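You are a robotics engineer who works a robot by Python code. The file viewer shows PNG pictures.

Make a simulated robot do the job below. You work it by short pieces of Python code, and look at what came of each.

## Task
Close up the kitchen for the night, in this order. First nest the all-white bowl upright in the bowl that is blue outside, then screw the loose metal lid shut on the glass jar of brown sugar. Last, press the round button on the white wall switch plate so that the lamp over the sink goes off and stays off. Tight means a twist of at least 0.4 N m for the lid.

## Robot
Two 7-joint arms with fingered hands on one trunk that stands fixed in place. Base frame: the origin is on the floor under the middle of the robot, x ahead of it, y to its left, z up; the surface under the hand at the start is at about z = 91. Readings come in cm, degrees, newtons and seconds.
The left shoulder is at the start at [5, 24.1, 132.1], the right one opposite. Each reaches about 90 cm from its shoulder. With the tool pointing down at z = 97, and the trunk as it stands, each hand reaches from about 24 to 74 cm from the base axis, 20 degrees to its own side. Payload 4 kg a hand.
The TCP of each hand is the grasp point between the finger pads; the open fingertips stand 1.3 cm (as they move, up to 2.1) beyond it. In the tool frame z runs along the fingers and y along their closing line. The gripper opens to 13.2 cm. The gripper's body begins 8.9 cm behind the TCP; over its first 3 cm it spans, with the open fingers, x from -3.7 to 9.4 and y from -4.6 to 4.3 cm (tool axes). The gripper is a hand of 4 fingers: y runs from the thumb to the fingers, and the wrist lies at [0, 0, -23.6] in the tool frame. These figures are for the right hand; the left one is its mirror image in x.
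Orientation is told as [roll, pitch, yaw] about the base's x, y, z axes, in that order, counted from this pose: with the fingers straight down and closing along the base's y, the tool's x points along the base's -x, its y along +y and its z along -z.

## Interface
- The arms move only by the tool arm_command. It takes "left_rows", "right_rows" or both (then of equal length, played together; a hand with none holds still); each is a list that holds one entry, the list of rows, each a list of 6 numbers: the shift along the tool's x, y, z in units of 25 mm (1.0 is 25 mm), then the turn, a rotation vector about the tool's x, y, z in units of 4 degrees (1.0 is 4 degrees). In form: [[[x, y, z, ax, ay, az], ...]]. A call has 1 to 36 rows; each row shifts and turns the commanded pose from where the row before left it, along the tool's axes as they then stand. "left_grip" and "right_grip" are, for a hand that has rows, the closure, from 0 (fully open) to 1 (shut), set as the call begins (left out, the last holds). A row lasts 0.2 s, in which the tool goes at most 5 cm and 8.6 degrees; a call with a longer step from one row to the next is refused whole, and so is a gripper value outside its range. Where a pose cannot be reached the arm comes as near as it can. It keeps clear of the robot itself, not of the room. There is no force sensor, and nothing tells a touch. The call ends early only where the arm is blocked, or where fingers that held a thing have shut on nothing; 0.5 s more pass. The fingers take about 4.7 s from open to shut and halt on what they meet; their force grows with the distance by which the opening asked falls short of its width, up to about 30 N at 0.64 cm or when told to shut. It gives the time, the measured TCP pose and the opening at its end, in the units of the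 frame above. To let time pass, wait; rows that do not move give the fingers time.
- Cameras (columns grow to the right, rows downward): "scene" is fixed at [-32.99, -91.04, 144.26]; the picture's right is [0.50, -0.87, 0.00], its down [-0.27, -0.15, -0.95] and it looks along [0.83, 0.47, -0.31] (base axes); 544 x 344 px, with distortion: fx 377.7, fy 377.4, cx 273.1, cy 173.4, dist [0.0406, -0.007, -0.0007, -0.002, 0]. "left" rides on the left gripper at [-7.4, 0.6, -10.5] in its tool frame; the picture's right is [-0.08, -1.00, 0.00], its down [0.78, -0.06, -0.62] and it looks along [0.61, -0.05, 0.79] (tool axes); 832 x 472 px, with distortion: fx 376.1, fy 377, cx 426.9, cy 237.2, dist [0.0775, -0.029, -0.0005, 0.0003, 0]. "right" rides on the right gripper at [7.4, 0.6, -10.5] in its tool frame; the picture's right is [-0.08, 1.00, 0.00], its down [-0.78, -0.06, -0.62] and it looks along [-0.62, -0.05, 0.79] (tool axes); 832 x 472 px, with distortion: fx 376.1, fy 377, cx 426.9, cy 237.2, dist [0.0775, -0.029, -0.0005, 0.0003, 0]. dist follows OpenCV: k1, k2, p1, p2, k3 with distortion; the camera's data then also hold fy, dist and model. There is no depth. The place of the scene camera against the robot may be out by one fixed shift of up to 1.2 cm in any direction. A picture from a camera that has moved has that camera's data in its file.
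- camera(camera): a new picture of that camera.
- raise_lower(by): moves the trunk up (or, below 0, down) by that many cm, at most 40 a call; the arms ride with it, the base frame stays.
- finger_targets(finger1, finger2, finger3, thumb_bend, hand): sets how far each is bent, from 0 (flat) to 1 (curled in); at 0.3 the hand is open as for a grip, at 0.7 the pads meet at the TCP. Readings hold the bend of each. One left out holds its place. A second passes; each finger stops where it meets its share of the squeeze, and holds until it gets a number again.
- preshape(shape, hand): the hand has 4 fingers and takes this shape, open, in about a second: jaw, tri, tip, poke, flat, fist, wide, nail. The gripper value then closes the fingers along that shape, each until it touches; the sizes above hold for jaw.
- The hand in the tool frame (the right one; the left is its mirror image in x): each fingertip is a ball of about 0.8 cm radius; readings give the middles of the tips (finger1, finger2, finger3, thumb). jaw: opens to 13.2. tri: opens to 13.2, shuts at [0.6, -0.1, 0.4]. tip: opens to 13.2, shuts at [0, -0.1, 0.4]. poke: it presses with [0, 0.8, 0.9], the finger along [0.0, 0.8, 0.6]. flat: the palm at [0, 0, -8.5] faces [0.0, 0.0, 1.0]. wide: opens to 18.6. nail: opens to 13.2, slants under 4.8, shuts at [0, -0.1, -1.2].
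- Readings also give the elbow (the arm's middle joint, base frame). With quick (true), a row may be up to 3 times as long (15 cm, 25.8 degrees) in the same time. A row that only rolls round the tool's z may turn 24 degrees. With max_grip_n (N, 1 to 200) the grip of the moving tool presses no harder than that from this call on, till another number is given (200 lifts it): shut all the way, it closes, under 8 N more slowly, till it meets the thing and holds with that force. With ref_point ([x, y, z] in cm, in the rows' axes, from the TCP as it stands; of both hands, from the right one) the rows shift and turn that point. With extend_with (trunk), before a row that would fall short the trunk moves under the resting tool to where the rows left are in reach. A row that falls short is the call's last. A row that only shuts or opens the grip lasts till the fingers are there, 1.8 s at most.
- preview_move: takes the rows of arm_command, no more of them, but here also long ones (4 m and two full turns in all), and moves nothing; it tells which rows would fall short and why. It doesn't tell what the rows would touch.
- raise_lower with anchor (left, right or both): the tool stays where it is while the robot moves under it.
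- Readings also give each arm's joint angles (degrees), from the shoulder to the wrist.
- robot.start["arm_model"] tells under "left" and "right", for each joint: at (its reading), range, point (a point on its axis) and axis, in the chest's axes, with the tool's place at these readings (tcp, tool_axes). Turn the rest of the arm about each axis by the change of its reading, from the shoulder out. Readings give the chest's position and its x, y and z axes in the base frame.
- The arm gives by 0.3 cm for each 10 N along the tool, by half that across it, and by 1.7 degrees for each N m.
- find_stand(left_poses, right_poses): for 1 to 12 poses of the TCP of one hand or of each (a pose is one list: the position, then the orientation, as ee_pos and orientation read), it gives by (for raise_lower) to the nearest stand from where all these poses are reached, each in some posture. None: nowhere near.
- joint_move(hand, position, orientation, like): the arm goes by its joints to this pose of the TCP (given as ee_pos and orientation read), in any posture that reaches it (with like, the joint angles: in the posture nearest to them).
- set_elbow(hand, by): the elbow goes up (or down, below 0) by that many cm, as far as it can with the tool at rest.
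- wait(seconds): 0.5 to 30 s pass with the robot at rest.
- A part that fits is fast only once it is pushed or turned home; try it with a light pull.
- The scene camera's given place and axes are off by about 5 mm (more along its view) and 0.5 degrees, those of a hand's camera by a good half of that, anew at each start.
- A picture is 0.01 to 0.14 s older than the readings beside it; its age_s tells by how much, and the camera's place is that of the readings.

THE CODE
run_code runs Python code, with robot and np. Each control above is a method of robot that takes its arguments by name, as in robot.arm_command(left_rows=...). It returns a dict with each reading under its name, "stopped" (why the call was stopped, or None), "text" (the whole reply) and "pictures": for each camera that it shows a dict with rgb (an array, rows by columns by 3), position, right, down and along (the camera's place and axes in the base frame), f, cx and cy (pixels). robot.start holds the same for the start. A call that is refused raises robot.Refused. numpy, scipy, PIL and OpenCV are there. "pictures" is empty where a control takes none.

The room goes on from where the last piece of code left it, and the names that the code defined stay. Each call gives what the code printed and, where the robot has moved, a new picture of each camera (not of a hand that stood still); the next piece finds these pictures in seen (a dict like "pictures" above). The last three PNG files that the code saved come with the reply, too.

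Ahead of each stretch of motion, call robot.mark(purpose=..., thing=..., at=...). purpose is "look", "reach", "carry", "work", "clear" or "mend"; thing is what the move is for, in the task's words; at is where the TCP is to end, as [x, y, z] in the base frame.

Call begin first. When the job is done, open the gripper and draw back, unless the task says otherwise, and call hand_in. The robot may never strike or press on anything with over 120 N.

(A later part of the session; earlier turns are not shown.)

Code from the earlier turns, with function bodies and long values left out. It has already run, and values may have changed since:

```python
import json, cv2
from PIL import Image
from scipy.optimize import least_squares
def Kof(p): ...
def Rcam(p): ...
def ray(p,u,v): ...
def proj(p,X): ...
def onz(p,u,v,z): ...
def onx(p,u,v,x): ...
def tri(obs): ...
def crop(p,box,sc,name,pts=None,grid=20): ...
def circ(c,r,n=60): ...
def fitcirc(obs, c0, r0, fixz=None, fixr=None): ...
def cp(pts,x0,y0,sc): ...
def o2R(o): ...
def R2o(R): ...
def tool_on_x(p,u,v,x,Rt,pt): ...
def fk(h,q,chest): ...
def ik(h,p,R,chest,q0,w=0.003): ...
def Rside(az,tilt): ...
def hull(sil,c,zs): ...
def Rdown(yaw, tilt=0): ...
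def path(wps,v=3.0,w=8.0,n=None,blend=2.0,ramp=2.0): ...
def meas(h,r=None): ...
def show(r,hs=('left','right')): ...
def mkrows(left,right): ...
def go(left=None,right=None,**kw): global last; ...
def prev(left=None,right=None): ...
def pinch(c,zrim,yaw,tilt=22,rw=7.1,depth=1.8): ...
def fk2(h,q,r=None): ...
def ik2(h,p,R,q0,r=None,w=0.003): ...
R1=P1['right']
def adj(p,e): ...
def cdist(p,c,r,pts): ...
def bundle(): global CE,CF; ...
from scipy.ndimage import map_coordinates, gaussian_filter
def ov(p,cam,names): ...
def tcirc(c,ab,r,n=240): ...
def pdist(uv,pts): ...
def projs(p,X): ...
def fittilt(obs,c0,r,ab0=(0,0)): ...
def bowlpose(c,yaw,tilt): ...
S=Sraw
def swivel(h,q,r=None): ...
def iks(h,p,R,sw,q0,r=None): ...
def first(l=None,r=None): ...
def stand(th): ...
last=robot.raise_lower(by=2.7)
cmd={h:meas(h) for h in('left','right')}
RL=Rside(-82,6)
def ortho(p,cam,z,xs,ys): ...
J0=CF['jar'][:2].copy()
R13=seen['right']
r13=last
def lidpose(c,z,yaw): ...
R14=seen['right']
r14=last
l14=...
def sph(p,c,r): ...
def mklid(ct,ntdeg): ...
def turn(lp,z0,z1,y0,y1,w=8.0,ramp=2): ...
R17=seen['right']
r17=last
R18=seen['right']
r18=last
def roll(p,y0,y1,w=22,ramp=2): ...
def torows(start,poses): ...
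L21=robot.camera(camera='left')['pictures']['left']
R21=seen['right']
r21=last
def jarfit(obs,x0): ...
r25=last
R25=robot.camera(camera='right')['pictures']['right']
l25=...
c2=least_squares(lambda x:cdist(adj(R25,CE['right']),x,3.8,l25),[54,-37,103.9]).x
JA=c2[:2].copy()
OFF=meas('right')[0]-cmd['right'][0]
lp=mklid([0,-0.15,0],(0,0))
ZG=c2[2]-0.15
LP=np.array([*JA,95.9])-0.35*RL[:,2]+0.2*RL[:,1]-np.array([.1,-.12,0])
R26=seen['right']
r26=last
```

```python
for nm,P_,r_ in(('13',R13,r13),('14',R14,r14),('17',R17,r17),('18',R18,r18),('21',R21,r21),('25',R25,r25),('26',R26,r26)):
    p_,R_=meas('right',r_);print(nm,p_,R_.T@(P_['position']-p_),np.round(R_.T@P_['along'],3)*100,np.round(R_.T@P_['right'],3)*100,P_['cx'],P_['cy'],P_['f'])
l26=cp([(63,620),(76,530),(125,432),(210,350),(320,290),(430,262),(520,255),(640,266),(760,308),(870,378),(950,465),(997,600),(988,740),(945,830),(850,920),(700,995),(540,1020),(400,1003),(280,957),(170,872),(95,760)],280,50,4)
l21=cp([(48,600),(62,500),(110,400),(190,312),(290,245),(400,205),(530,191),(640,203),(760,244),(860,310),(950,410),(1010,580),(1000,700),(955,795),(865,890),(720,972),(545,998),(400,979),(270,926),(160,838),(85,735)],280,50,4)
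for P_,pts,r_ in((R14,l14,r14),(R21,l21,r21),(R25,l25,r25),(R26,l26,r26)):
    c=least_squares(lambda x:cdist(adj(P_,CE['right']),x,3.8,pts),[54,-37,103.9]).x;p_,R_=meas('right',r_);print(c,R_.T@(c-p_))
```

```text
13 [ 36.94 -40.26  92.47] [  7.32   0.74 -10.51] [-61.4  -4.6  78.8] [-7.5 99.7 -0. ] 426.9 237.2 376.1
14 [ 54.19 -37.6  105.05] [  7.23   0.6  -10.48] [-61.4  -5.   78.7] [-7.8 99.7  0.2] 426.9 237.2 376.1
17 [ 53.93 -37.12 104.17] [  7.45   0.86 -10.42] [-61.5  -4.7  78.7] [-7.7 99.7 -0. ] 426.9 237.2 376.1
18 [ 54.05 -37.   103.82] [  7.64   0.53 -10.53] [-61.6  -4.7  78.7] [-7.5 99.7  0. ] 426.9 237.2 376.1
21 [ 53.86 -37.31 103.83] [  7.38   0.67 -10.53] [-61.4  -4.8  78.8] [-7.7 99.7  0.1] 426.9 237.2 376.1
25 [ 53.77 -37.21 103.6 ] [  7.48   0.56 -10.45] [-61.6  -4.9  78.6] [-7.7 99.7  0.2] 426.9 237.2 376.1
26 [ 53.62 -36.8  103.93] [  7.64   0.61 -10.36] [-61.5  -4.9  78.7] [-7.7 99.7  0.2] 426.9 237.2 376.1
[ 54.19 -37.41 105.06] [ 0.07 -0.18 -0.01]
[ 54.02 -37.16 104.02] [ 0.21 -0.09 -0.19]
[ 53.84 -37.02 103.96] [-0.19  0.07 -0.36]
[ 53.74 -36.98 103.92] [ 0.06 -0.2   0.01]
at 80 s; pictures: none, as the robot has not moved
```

```python
p_,R_=cmd['right'];pn=p_+R_@np.array([-.42,0,0.05])
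r=go(left=[cmd['left']]*2,right=path([cmd['right'],(pn,R_)],n=2,ramp=1),left_grip=1.0)
r=go(left=[cmd['left']],right=[cmd['right']],left_grip=1.0,right_grip=1.0,max_grip_n=200)
```

```text
t 81.1 stopped None chest [7.75, 0.06, 114.93]
left [ 53.91 -36.61  95.84] [0.5, -83.7, -82.4] w 8.63 err [ 0.02 -0.08 -0.1 ] [ 0.3  -0.01  0.1 ] 
   q [84.3, -7.5, 82.5, 69.5, -134.4, 4.9, 120.6] elbow [41.92, 16.81, 104.97] 
   tips [[-2.26, 4.93, 0.55], [-0.02, 5.07, 0.56], [2.22, 5.01, 0.45], [-0.04, -5.19, 0.42]] [0.44, 0.44, 0.44, 0.44]
right [ 53.91 -36.68 103.77] [0.1, 0.0, 50.1] w 8.98 err [-0.01 -0.23  0.16] [0.06 0.08 0.1 ] 
   q [151.6, -16.4, -40.8, 98.5, -139.9, 63.9, -7.6] elbow [32.59, -16.16, 139.11] 
   tips [[2.3, 5.42, 0.5], [0.0, 5.44, 0.48], [-2.27, 5.38, 0.49], [0.01, -5.62, 0.25]] [0.42, 0.42, 0.42, 0.43]
t 83.3 stopped None chest [7.74, 0.06, 114.93]
left [ 53.87 -36.63  95.85] [0.6, -83.6, -82.5] w 8.07 err [-0.02 -0.1  -0.09] [ 0.41 -0.01  0.1 ] 
   q [84.2, -7.4, 82.6, 69.6, -134.4, 4.7, 120.5] elbow [41.58, 16.71, 104.88] 
   tips [[-2.26, 4.93, 0.55], [0.01, 4.98, 0.52], [2.28, 4.83, 0.49], [0.06, -5.06, 0.38]] [0.45, 0.44, 0.45, 0.46]
right [ 53.91 -36.7  103.76] [0.1, -0.1, 50.1] w 6.43 err [-0.01 -0.25  0.15] [0.14 0.01 0.1 ] 
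   q [151.6, -16.4, -40.8, 98.5, -139.9, 63.9, -7.6] elbow [32.59, -16.16, 139.11] 
   tips [[2.25, 3.62, 0.49], [0.04, 4.14, 0.47], [-2.28, 3.41, 0.54], [-0.05, -4.51, 0.28]] [0.53, 0.5, 0.55, 0.49]
at 83 s; pictures: scene, right, left
```

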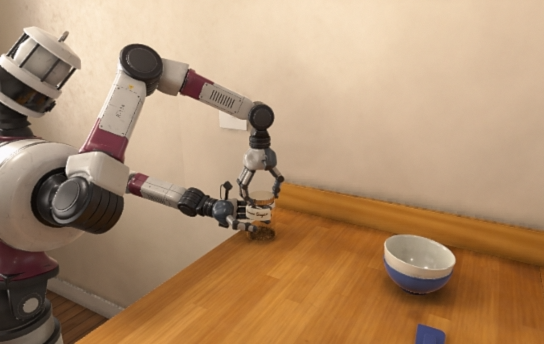

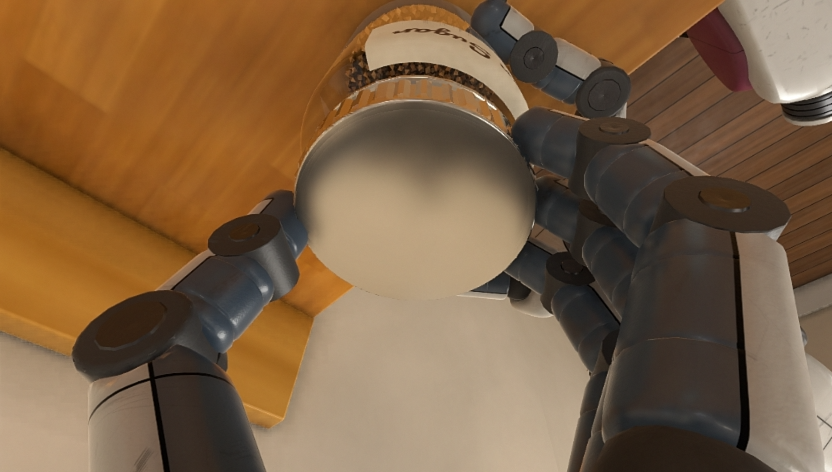

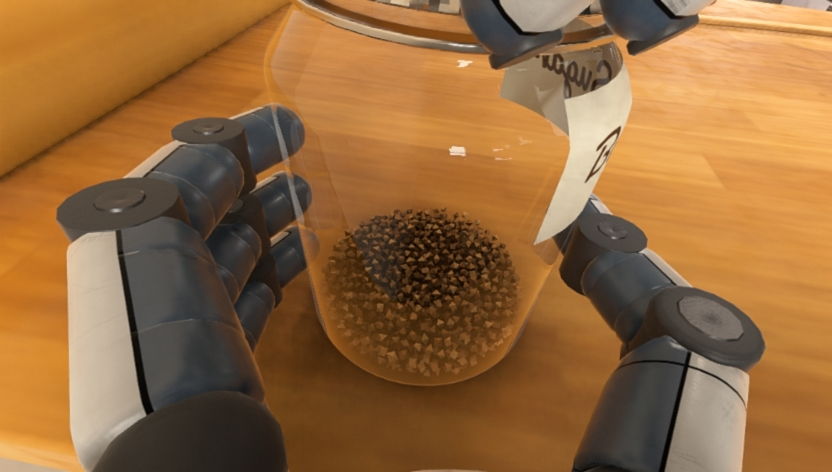

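```python
R27=seen['right'];L27=seen['left'];r27=last
pn=cmd['right'][0].copy()
robot.mark(purpose='work',thing='loose metal lid',at=[float(x) for x in pn])
r=go(right=[(pn,Rdown(50-a)) for a in(1,2.5,4,5.2,6)])
show(last,['left']);r28=last
L28=robot.camera(camera='left')['pictures']['left'];R28=robot.camera(camera='right')['pictures']['right']
Image.fromarray(np.vstack([crop(R27,(290,10,550,150),5,None),crop(R28,(290,10,550,150),5,None)])).save('c.png')
Image.fromarray(np.hstack([crop(L27,(250,0,680,400),2,None),crop(L28,(250,0,680,400),2,None)])).save('b.png')
```

```text
t 84.6 stopped None chest [7.82, -0.03, 114.7]
right [ 53.9  -36.7  103.73] [0.2, 0.0, 45.8] w 6.37 err [-0.02 -0.25  0.12] [0.14 0.14 1.8 ] 
   q [152.0, -16.0, -40.3, 98.3, -140.7, 64.0, -2.6] elbow [32.66, -16.38, 139.0] 
   tips [[2.25, 3.62, 0.49], [0.04, 4.14, 0.47], [-2.28, 3.41, 0.54], [-0.05, -4.51, 0.28]] [0.53, 0.5, 0.54, 0.5]
t 84.6 stopped None chest [7.82, -0.03, 114.7]
left [ 53.85 -36.39  95.77] [0.9, -83.6, -83.9] w 8.08 err [-0.04  0.14 -0.17] [ 0.41 -0.05 -1.01] 
   q [86.4, -7.7, 80.2, 69.0, -133.6, 6.9, 122.2] elbow [41.87, 16.14, 105.74] 
   tips [[-2.26, 4.93, 0.55], [0.04, 4.97, 0.59], [2.27, 4.98, 0.58], [0.03, -4.97, 0.29]] [0.45, 0.44, 0.45, 0.47]
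at 85 s; pictures: scene, right, c.png, b.png
```

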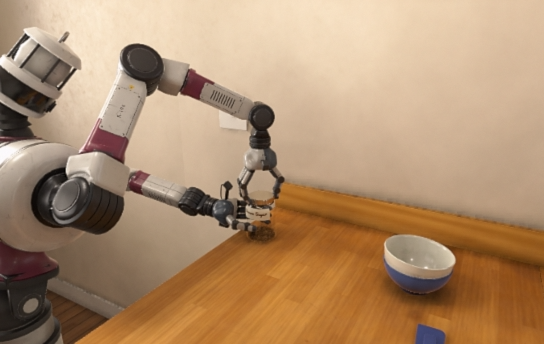

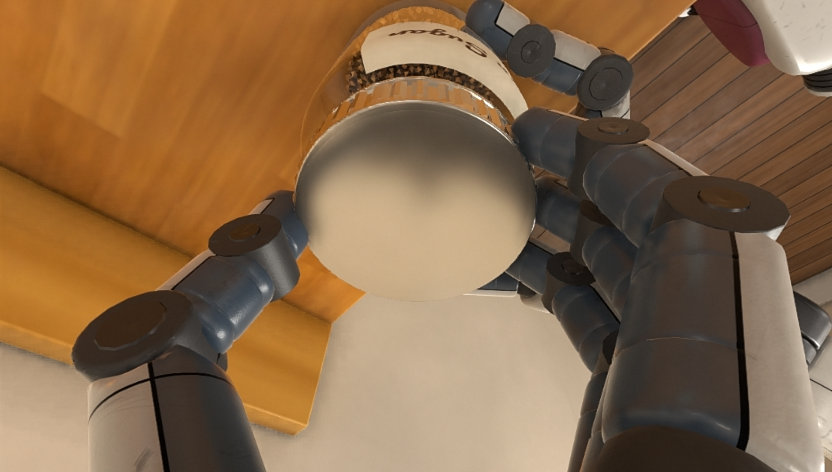

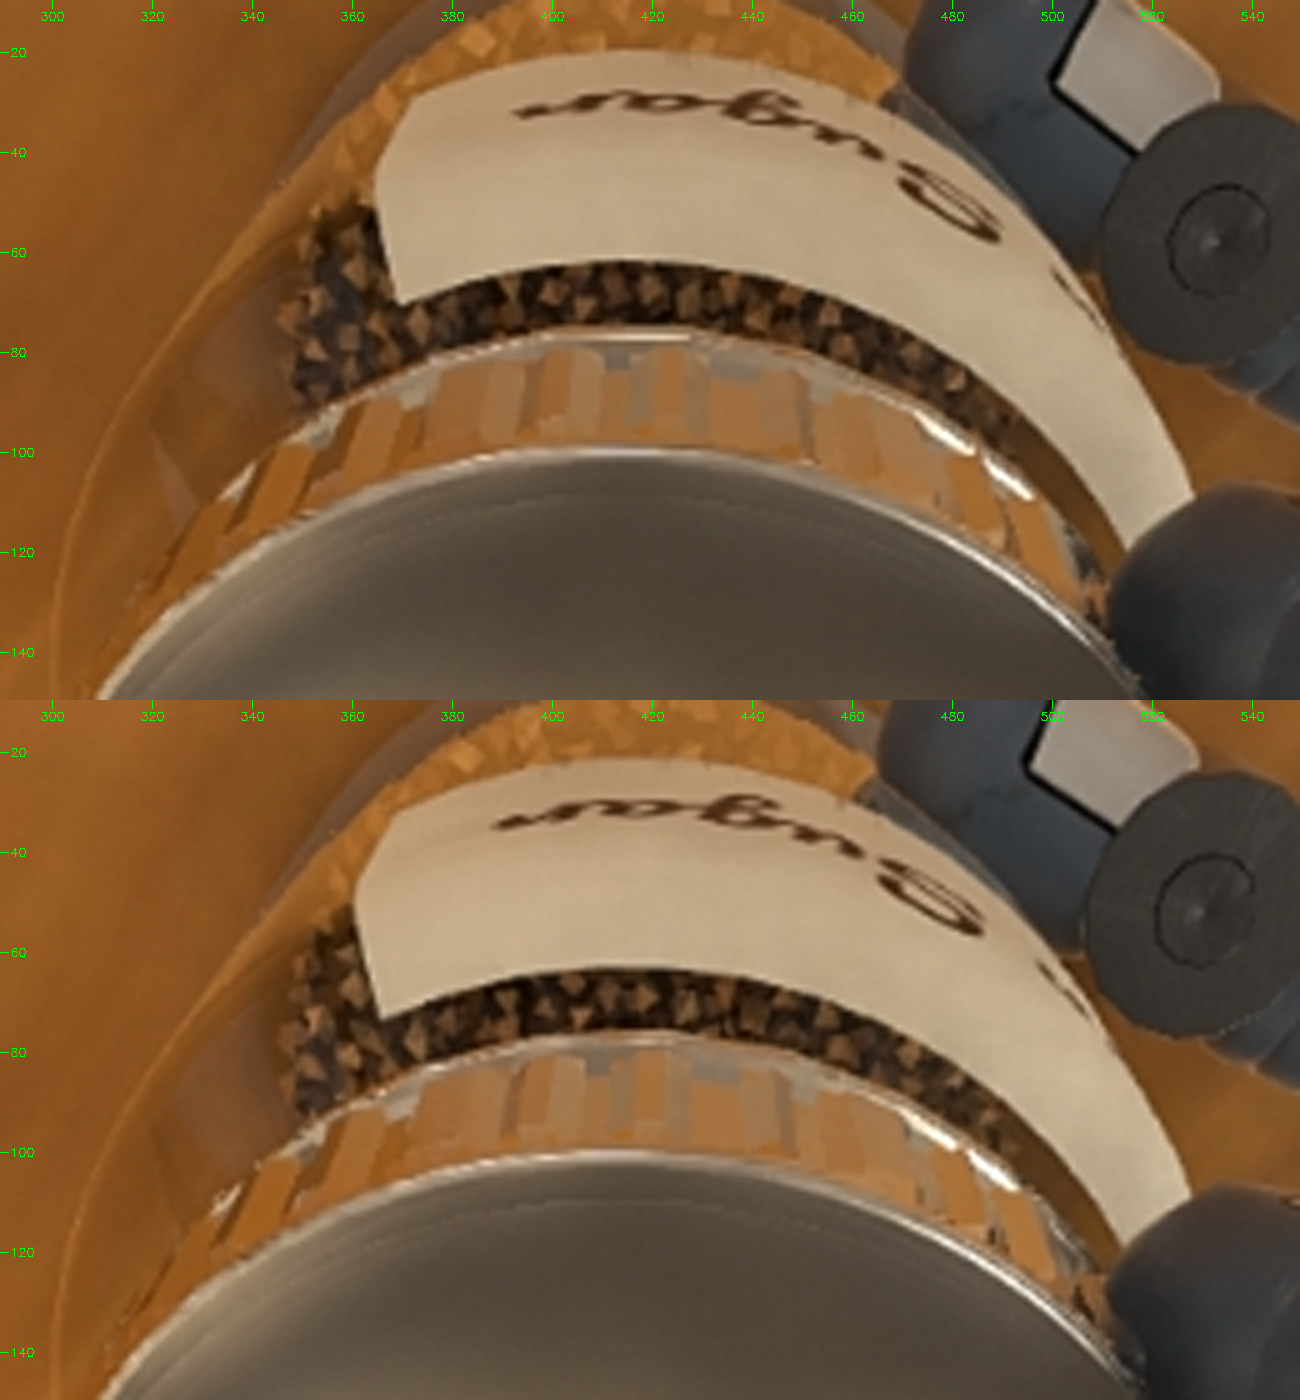

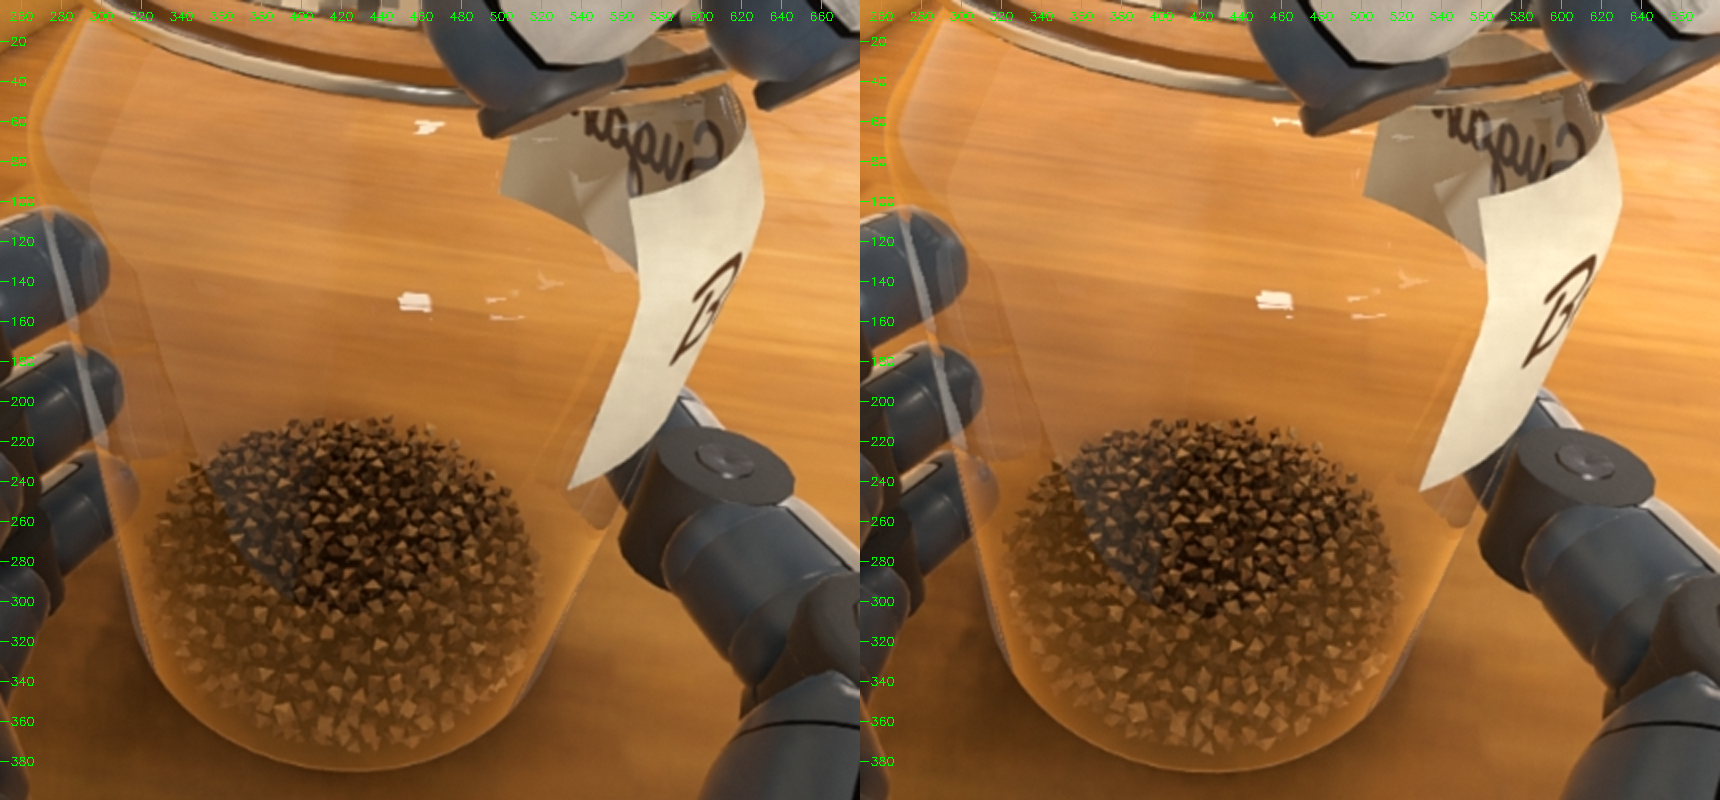

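```python
robot.mark(purpose='clear',thing='glass jar of brown sugar',at=[float(x) for x in cmd['left'][0]])
r=go(left=[cmd['left']],left_grip=0.05)
L29=robot.camera(camera='left')['pictures']['left'];R29=robot.camera(camera='right')['pictures']['right']
def az(P,c): return np.degrees(np.arctan2(P[1]-c[1],P[0]-c[0])),np.hypot(*(P[:2]-c))
print('B end before',az(onz(adj(L21,CE['left']),604,99,101.1),np.array([53.85,-37.24])),'now',az(onz(adj(L28,CE['left']),559,99,101.1),np.array([53.85,-36.9])))
print('r end start',az(onz(adj(R1,CE['right']),390+152/5,255+652/5,101.1),J0),'now',az(onz(adj(R28,CE['right']),366,73.5,101.1),np.array([53.75,-36.95])))
```

```text
t 86.3 stopped None chest [7.84, -0.02, 114.7]
left [ 53.82 -36.54  95.74] [0.7, -83.8, -82.4] w 12.56 err [-0.07 -0.01 -0.2 ] [ 0.21 -0.05  0.3 ] 
   q [84.3, -7.4, 82.8, 69.8, -134.5, 4.6, 120.5] elbow [41.92, 16.52, 104.46] 
   tips [[-2.37, 7.1, 0.49], [0.02, 7.02, 0.55], [2.42, 7.04, 0.63], [0.07, -7.24, 0.45]] [0.32, 0.32, 0.32, 0.32]
B end before (np.float64(147.51019631740266), np.float64(3.73398683191372)) now (np.float64(135.4143330872773), np.float64(3.5998912937576697))
r end start (np.float64(-100.34450453527371), np.float64(3.8960273699644983)) now (np.float64(-116.00216278009728), np.float64(3.991028006355986))
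at 86 s; pictures: scene, left
```

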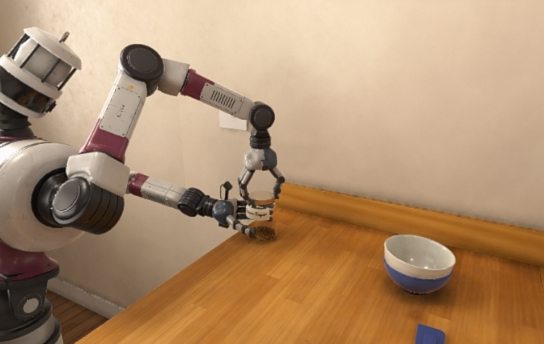

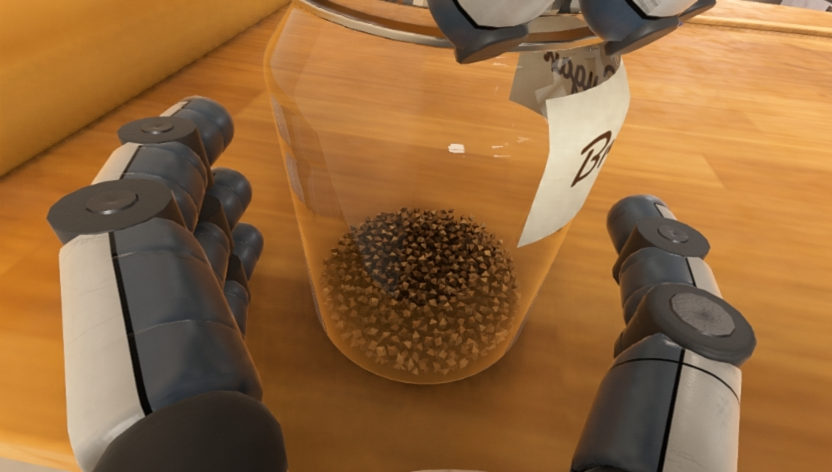

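```python
p_,R_=cmd['right'];d=np.r_[J0-np.array([53.8,-36.93]),0]
Rps=path([cmd['right'],(p_+.06*d+[0,0,1.8],Rdown(45)),(p_+.92*d+[0,0,1.8],Rdown(59)),(p_+d+[0,0,0.02],Rdown(60))],v=1.1,blend=.7,ramp=3)
Lps=path([cmd['left'],(cmd['left'][0]-14*RL[:,2]+[0,0,2],RL)],n=len(Rps)-2)
pv=first(Lps,Rps);print(len(Rps),pv)
robot.mark(purpose='carry',thing='glass jar of brown sugar',at=[float(x) for x in p_+d])
if 'every row is in reach' in pv: r=go(Lps,Rps)
```

```text
14 every row is in reach
left 
t 89.4 stopped None chest [7.87, -0.03, 114.66]
left [ 51.83 -22.72  99.34] [0.7, -83.8, -82.4] w 12.61 err [-0.12  0.02 -0.06] [ 0.21 -0.05  0.3 ] 
   q [83.5, 17.5, 89.2, 100.2, -131.1, -3.7, 114.0] elbow [42.06, 31.69, 104.31] 
   tips [[-2.37, 7.1, 0.49], [0.02, 7.02, 0.55], [2.42, 7.04, 0.63], [0.07, -7.24, 0.45]] [0.32, 0.32, 0.32, 0.32]
right [ 58.12 -44.42 103.57] [-0.1, 0.0, 59.9] w 6.38 err [ 0.08 -0.33 -0.06] [-0.05 -0.09 -0.1 ] 
   q [144.7, -4.8, -44.3, 81.7, -144.2, 68.2, -16.6] elbow [35.87, -23.21, 136.7] 
   tips [[2.25, 3.62, 0.49], [0.04, 4.14, 0.47], [-2.28, 3.41, 0.54], [-0.05, -4.51, 0.28]] [0.53, 0.5, 0.55, 0.5]
at 89 s; pictures: scene, right, left
```

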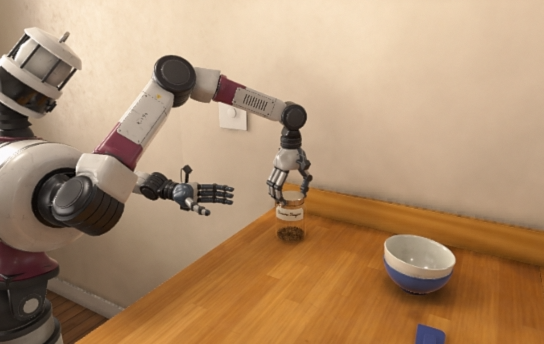

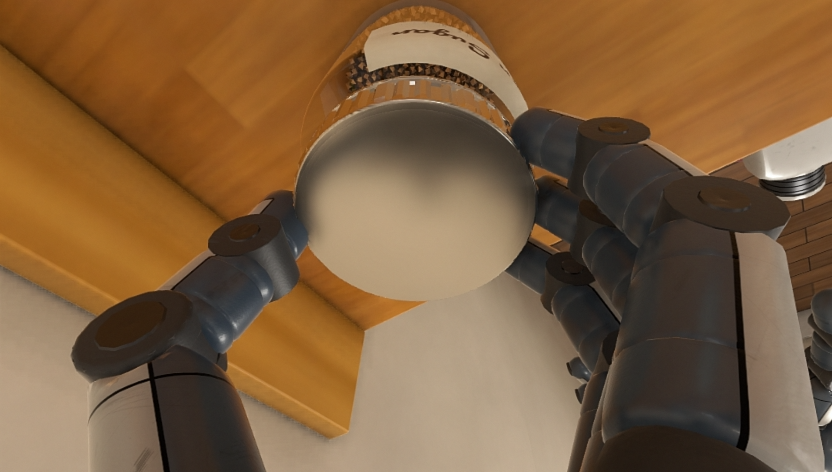

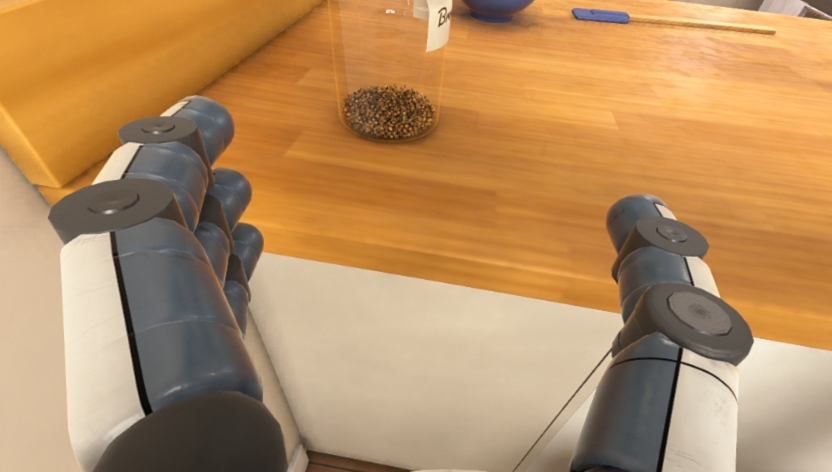

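```python
p_,R_=cmd['right'];endR=np.array([52,-52,116.])
robot.mark(purpose='clear',thing='glass jar of brown sugar',at=[float(x) for x in endR])
r=go(right=[cmd['right']],right_grip=0.22)
ps=path([cmd['right'],(p_+[0,0,5],R_),(endR,R_)],v=2.5)
pv=first(None,ps);print(pv)
if 'every row is in reach' in pv: r=go(right=ps,right_grip=0.0)
AS=adj(S,CE['scene']);BT=onx(AS,231,112,74.5);print(BT)
robot.mark(purpose='reach',thing='round button on the white wall switch plate',at=[float(x) for x in BT])
last=robot.preshape(shape='poke',hand='left');show(last,['left']);print(last['text'])
```

```text
t 91.0 stopped None chest [7.85, -0.02, 114.66]
right [ 58.16 -44.3  103.76] [-0.1, 0.0, 59.9] w 10.22 err [ 0.12 -0.21  0.13] [-0.05 -0.09 -0.1 ] 
   q [144.7, -4.8, -44.3, 81.8, -144.1, 68.1, -16.6] elbow [36.04, -23.09, 136.83] 
   tips [[2.26, 5.94, 0.41], [0.08, 5.88, 0.54], [-2.26, 5.9, 0.43], [0.05, -6.02, 0.39]] [0.39, 0.39, 0.39, 0.39]
every row is in reach
right 
t 93.3 stopped None chest [7.83, -0.02, 114.69]
right [ 52.02 -52.26 115.96] [-0.2, -0.1, 60.1] w 13.04 err [ 0.02 -0.26 -0.04] [-0.01 -0.22  0.1 ] 
   q [147.2, -1.8, -65.6, 73.2, -140.4, 87.5, -30.0] elbow [34.16, -25.84, 138.34] 
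   tips [[2.3, 7.38, 0.45], [0.02, 7.4, 0.47], [-2.32, 7.35, 0.52], [-0.08, -7.67, 0.32]] [0.3, 0.3, 0.3, 0.31]
[ 74.5  -12.33 123.27]
t 94.9 stopped None chest [7.83, -0.02, 114.69]
left [ 51.81 -22.71  99.36] [0.5, -83.9, -82.5] w 0.0 err [-0.14  0.03 -0.04] [ 0.11 -0.04 -0.  ] 
   q [83.5, 17.5, 89.2, 100.2, -131.1, -3.6, 114.0] elbow [41.9, 31.67, 104.39] 
   tips [[-2.31, 0.77, -3.12], [-0.01, 1.24, -3.01], [2.23, 0.95, -3.09], [0.12, 0.13, 0.38]] [0.81, 0.79, 0.81, 0.88]
t: 94.9
left_ee_pos: [51.81, -22.71, 99.36]
left_orientation: [0.5, -83.9, -82.5]
left_grip_width: 0.0
left_shape: poke
left_bend: [0.81, 0.79, 0.81, 0.88]
left_fingertips: [[-2.31, 0.77, -3.12], [-0.01, 1.24, -3.01], [2.23, 0.95, -3.09], [0.12, 0.13, 0.38]]
left_joint angles: [83.5, 17.5, 89.2, 100.2, -131.1, -3.6, 114.0]
left_elbow: [41.9, 31.67, 104.39]
right_ee_pos: [52.07, -52.23, 115.95]
right_orientation: [-0.1, 0.0, 60.1]
right_grip_width: 13.04
right_shape: jaw
right_bend: [0.3, 0.3, 0.3, 0.31]
right_fingertips: [[2.3, 7.38, 0.45], [0.02, 7.4, 0.47], [-2.32, 7.35, 0.52], [-0.08, -7.67, 0.32]]
right_joint angles: [147.2, -1.8, -65.6, 73.1, -140.4, 87.5, -29.9]
right_elbow: [34.16, -25.84, 138.34]
trunk travel left (down, up): [-15.9, 19.2]
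chest position: [7.83, -0.02, 114.69]
chest axes: [[0.9828, 0.0, -0.1847], [0.0, 1.0, 0.0], [0.1847, 0.0, 0.9828]]
at 95 s; pictures: scene, right, left
```

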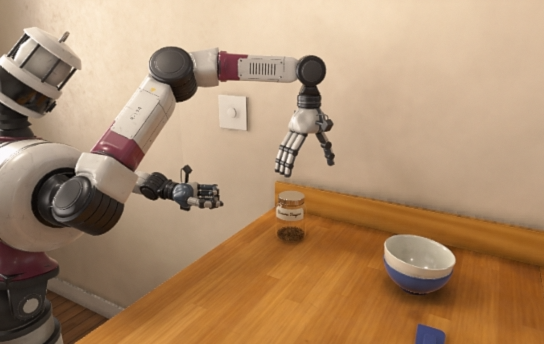

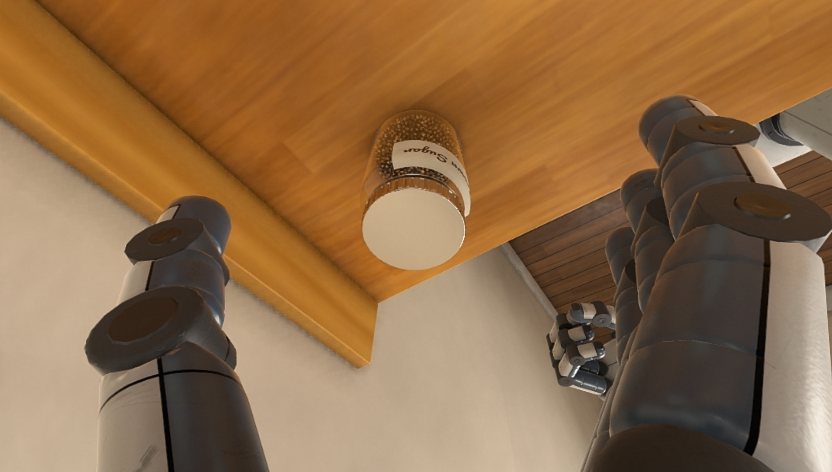

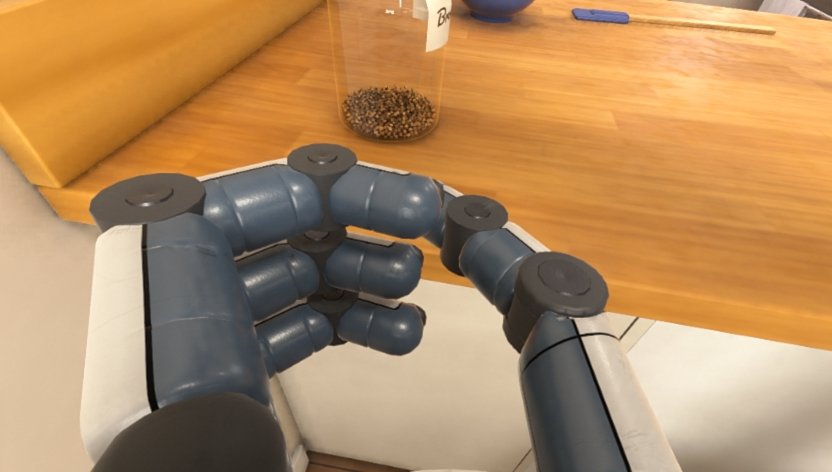

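```python
R30=seen['right'];S30=seen['scene'];L30=seen['left']
AL=adj(L30,CE['left']);AR=adj(R30,CE['right'])
print('backsplash foot',onz(AL,58,187,91.1),onz(AR,377,302,91.1),'counter corner',onz(AL,37,186,91.1))
for az_,tl in((-15,0),(-15,-10),(-15,10),(-22,0)):
    RB=Rside(az_,tl);pre=BT-[10,0,0]-RB@np.array([0.1,.4,1.3])
    ps=path([cmd['left'],(pre,RB)],v=2.6,w=6)
    print(az_,tl,len(ps),first(ps+path([ps[-1],(pre+[11,0,0],RB)])))
```

```text
backsplash foot [ 75.79 -29.49  91.1 ] [ 75.37 -29.7   91.1 ] counter corner [ 76.98 -29.28  91.1 ]
-15 0 14 left hand would fall short: row 7, 8, 9, 10, 11, 12, 13, 14 (row 7: joint 5 at its end (1 is at the shoulder); short by 0.9 cm and 2.0 degrees; another posture of the arm reaches the last pose; with extend_with the robot looks for a place from which the rows are in reach)
left 
-15 -10 14 left hand would fall short: row 7, 8, 9, 10, 11, 12, 13, 14 (row 7: joint 3, 5 at its end (1 is at the shoulder); short by 0.6 cm and 1.0 degrees; another posture of the arm reaches the last pose; with extend_with the robot looks for a place from which the rows are in reach)
left 
-15 10 14 left hand would fall short: row 8, 9, 10, 11 (row 8: joint 5 at its end (1 is at the shoulder); short by 1.9 cm and 5.0 degrees; another posture of the arm reaches the last pose; with extend_with the robot looks for a place from which the rows are in reach)
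left 
-22 0 13 left hand would fall short: row 8, 9, 10, 11, 12, 14 (row 8: joint 5 at its end (1 is at the shoulder); short by 2.6 cm and 6.0 degrees; another posture of the arm reaches the last pose; with extend_with the robot looks for a place from which the rows are in reach)
left
at 95 s; pictures: scene
```

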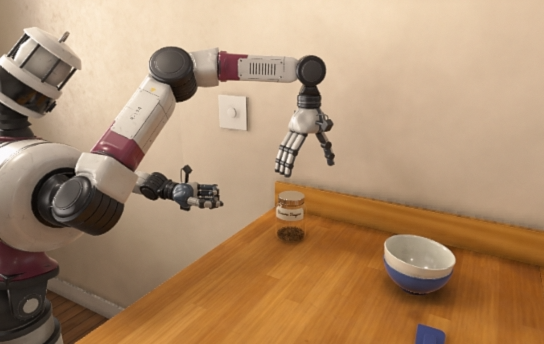

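```python
BT=onx(AS,231,112,75.3);print(BT)
RB=Rside(-15,0);pre=BT-[10,0,0]-RB@np.array([0.1,.4,1.3])
q0=np.array(last['left_joint angles'])
for sw in (70,90,110):
    q,e,ok=iks('left',pre,RB,sw,[95,10,90,90,-10,60,0.]);q2,e2,ok2=iks('left',pre+[11,0,0],RB,sw,q)
    print(sw,np.round(q),e,ok,np.round(q2),ok2,fk2('left',q)[2][3])
    print('   ',[tuple(np.round(fk2('left',q0+(q-q0)*a)[0]).astype(int).tolist()) for a in np.linspace(0,1,9)])
print(swivel('left',q0),R2o(RB),np.abs(o2R(R2o(RB))-RB).max())
```

```text
[ 75.3  -11.74 123.12]
70 [124.   8.  83. 107.  20.  81.  10.] 2.2196117195275636e-13 True [121.   6.  79.  86.  18.  62.   8.] True [ 41.61  25.85 127.44]
    [(52, -23, 99), (50, -24, 107), (50, -24, 114), (51, -23, 121), (54, -22, 125), (58, -21, 128), (61, -18, 128), (63, -16, 126), (64, -12, 123)]
90 [108.   8.  98. 107.  10.  85.  -6.] 5.547405692726504e-14 True [108.   6.  96.  86.  10.  66.  -8.] True [ 43.87  25.76 119.17]
    [(52, -23, 99), (50, -24, 108), (50, -24, 116), (52, -22, 123), (55, -20, 127), (58, -18, 130), (62, -16, 129), (64, -14, 127), (64, -12, 123)]
110 [ 93.   4. 112. 107.   0.  87. -23.] 3.4581901472426455e-13 True [ 95.   3. 112.  86.   2.  67. -23.] True [ 44.08  23.51 110.9 ]
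    [(52, -23, 99), (50, -24, 108), (49, -24, 117), (51, -22, 124), (55, -19, 129), (58, -16, 131), (62, -14, 130), (64, -13, 128), (64, -12, 123)]
98.28516306360267 [-15. -90.   0.] 3.3306690738754696e-16
at 95 s; pictures: none, as the robot has not moved
```

```python
q,e,ok=iks('left',pre,RB,75,[115,10,90,100,10,80,0.])
robot.mark(purpose='reach',thing='round button on the white wall switch plate',at=[float(x) for x in pre])
last=robot.joint_move(hand='left',position=[float(x) for x in pre],orientation=[float(x) for x in R2o(RB)],like=[float(x) for x in q])
cmd['left']=(pre,RB);show(last,['left'])
```

```text
t 98.4 stopped None chest [7.79, -0.01, 114.74]
left [ 63.91 -11.79 123.2 ] [-129.1, -89.8, 113.8] w 0.0 err [-0.03  0.   -0.02] [-0.18 -0.08 -0.3 ] 
   q [120.9, 8.4, 85.3, 107.4, 17.7, 81.8, 7.5] elbow [42.12, 26.04, 126.01] 
   tips [[-2.34, 1.07, -3.34], [0.04, 1.1, -3.29], [2.31, 1.17, -3.27], [-0.02, -0.08, 0.32]] [0.81, 0.8, 0.8, 0.35]
at 98 s; pictures: scene, left
```

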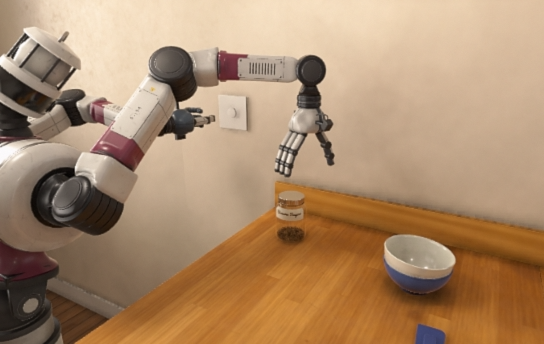

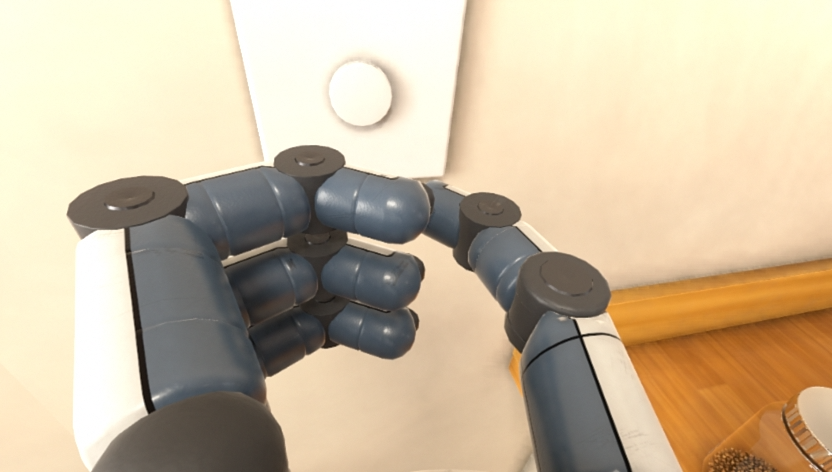

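```python
L31=seen['left'];S31=seen['scene'];r31=last
R31=robot.camera(camera='right')['pictures']['right']
AL=adj(L31,CE['left']);AS=adj(S31,CE['scene'])
print('button',tri([(AL,360,94),(AS,230.5,112.3)]))
print('plate corner',tri([(AL,444,176),(AS,246,129.5)]),tri([(AL,265,166),(AS,219,126.5)]))
p_,R_=meas('left');print(R_.T@(L31['position']-p_))
q_=dict(S31);g=S31['rgb'].astype(float);q_['rgb']=np.clip((g-g[105:120,222:240].mean((0,1)))*4+150,0,255).astype(np.uint8)
crop(q_,(205,88,255,138),18,'a.png',grid=10);crop(L31,(220,0,480,200),5,'b.png')
```

```text
button (array([ 75.99, -11.08, 123.05]), [0.19, 0.19])
plate corner (array([ 76.63, -17.03, 117.21]), [0.02, 0.02]) (array([ 77.59,  -4.83, 117.49]), [0.69, 0.69])
[ -7.38   0.61 -10.53]
at 98 s; pictures: a.png, b.png
```

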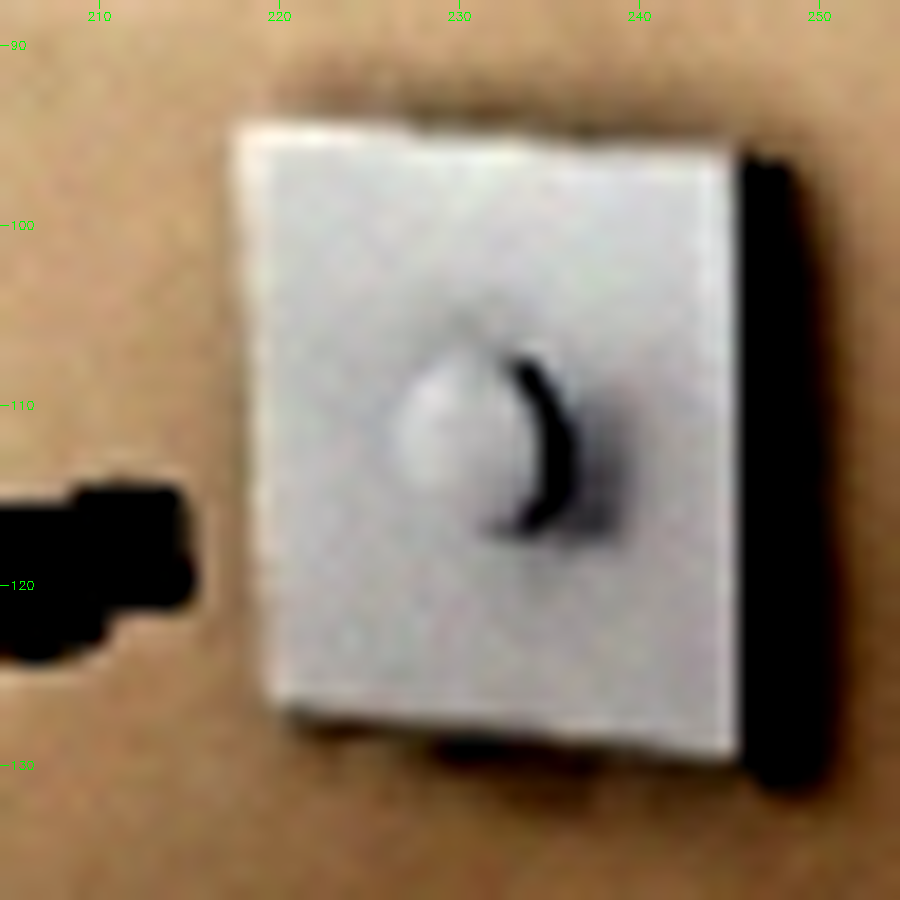

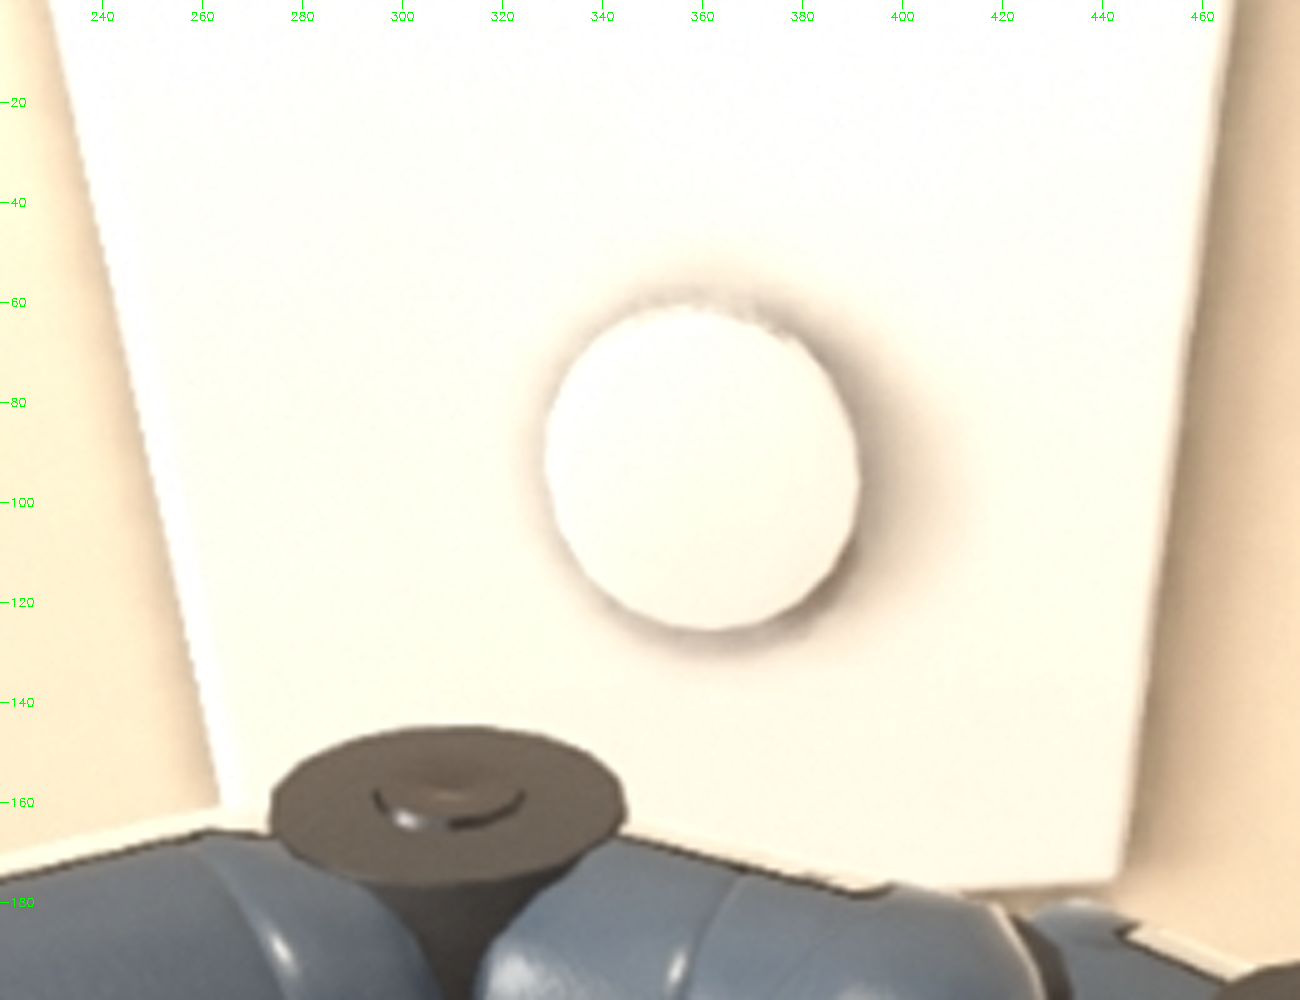

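```python
BT=np.array([75.9,-11.1,123.05]);tipo=RB@np.array([0,.35,1.35]);con=BT-tipo;print(con)
ps=path([cmd['left'],(con-[0.9,0,0],RB)],v=2.0)+[(con+[x,0,0],RB) for x in(-.5,-.15,.15,.4,.6)]
pv=first(ps);print(pv)
robot.mark(purpose='work',thing='round button on the white wall switch plate',at=[float(x) for x in ps[-1][0]])
if 'every row is in reach' in pv: r=go(left=ps)
S32=robot.camera(camera='scene')['pictures']['scene'];R32=robot.camera(camera='right')['pictures']['right']
print(S31['rgb'].mean((0,1)),S32['rgb'].mean((0,1)),R31['rgb'].mean((0,1)),R32['rgb'].mean((0,1)))
Image.fromarray(np.hstack([crop(S31,(190,85,260,145),10,None),crop(S32,(190,85,260,145),10,None)])).save('a.png')
```

```text
[ 74.51 -11.09 123.05]
every row is in reach
left 
t 101.2 stopped None chest [7.66, -0.03, 114.92]
left [ 74.97 -11.04 123.18] [-116.1, -89.9, 100.7] w 0.0 err [-0.14  0.05  0.13] [-0.1  -0.02 -0.4 ] 
   q [117.1, 7.3, 83.2, 86.8, 14.9, 62.7, 4.2] elbow [42.89, 25.49, 124.12] 
   tips [[-2.34, 1.07, -3.34], [0.04, 1.1, -3.29], [2.31, 1.17, -3.27], [-0.02, 0.01, 0.39]] [0.81, 0.8, 0.8, 0.34]
[171.35 139.19 107.89] [169.02 137.32 106.41] [135.74 101.92  67.61] [143.16 107.53  71.47]
at 101 s; pictures: scene, left, a.png
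```

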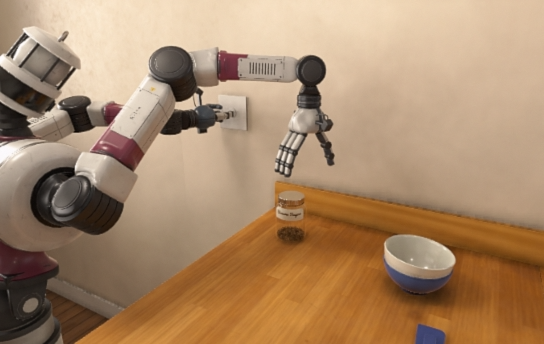

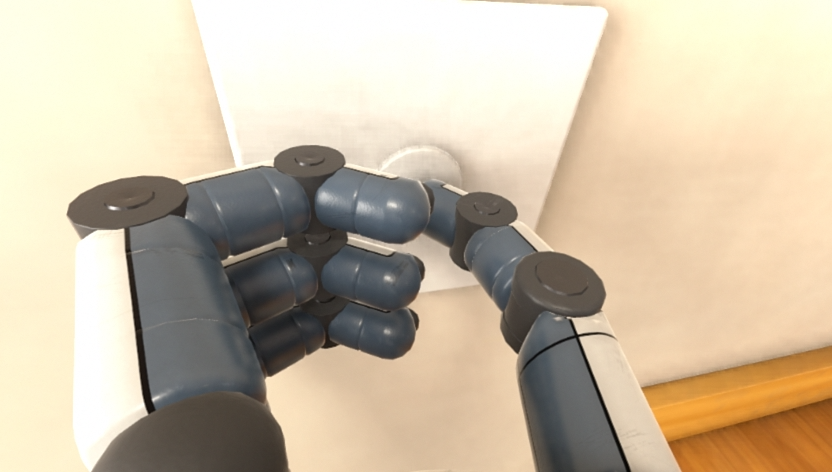

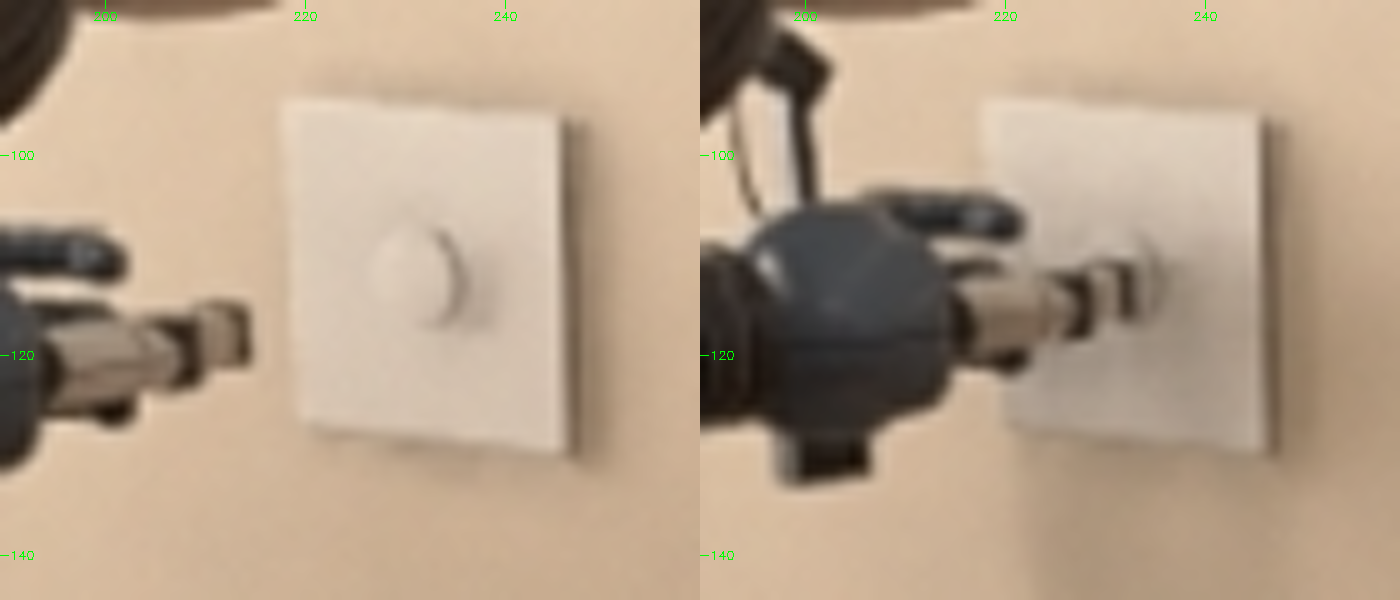

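```python
L32=seen['left']
def ratio(a,b,k=6,sg=2):
    A=gaussian_filter(a['rgb'].astype(float),(sg,sg,0))+2;B=gaussian_filter(b['rgb'].astype(float),(sg,sg,0))+2
    Q=np.log(B/A);Q-=np.median(Q);return np.clip(128+Q*k*128,0,255).astype(np.uint8)
Image.fromarray(np.hstack([cv2.resize(ratio(S31,S32,sg=1),(746,472)),ratio(R31,R32,sg=1)])).save('a.png')
Image.fromarray(np.hstack([crop(S31,(370,220,470,300),8,None),crop(S32,(370,220,470,300),8,None)])).save('b.png')
AL=adj(L32,CE['left']);t=np.linspace(0,6.28,60)
q_=dict(L32);q_['rgb']=np.clip((L32['rgb'].astype(float)-170)*3,0,255).astype(np.uint8)
bc=onx(adj(L31,CE['left']),360,94.5,75.9);br=np.linalg.norm(onx(adj(L31,CE['left']),360,125.5,75.9)-bc);print(bc,br)
crop(q_,(360,125,490,215),10,'c.png',np.concatenate([proj(AL,np.c_[x+0*t,bc[1]+br*np.cos(t),bc[2]+br*np.sin(t)]) for x in(75.9,76.7)]))
print('plate top corner',tri([(AL,607,9),(adj(S31,CE['scene']),245.5,95.7)]))
```

```text
[ 75.9  -11.09 123.26] 1.7975051106602091
plate top corner (array([ 76.86, -17.  , 128.98]), [0.07, 0.07])
at 101 s; pictures: a.png, b.png, c.png
```

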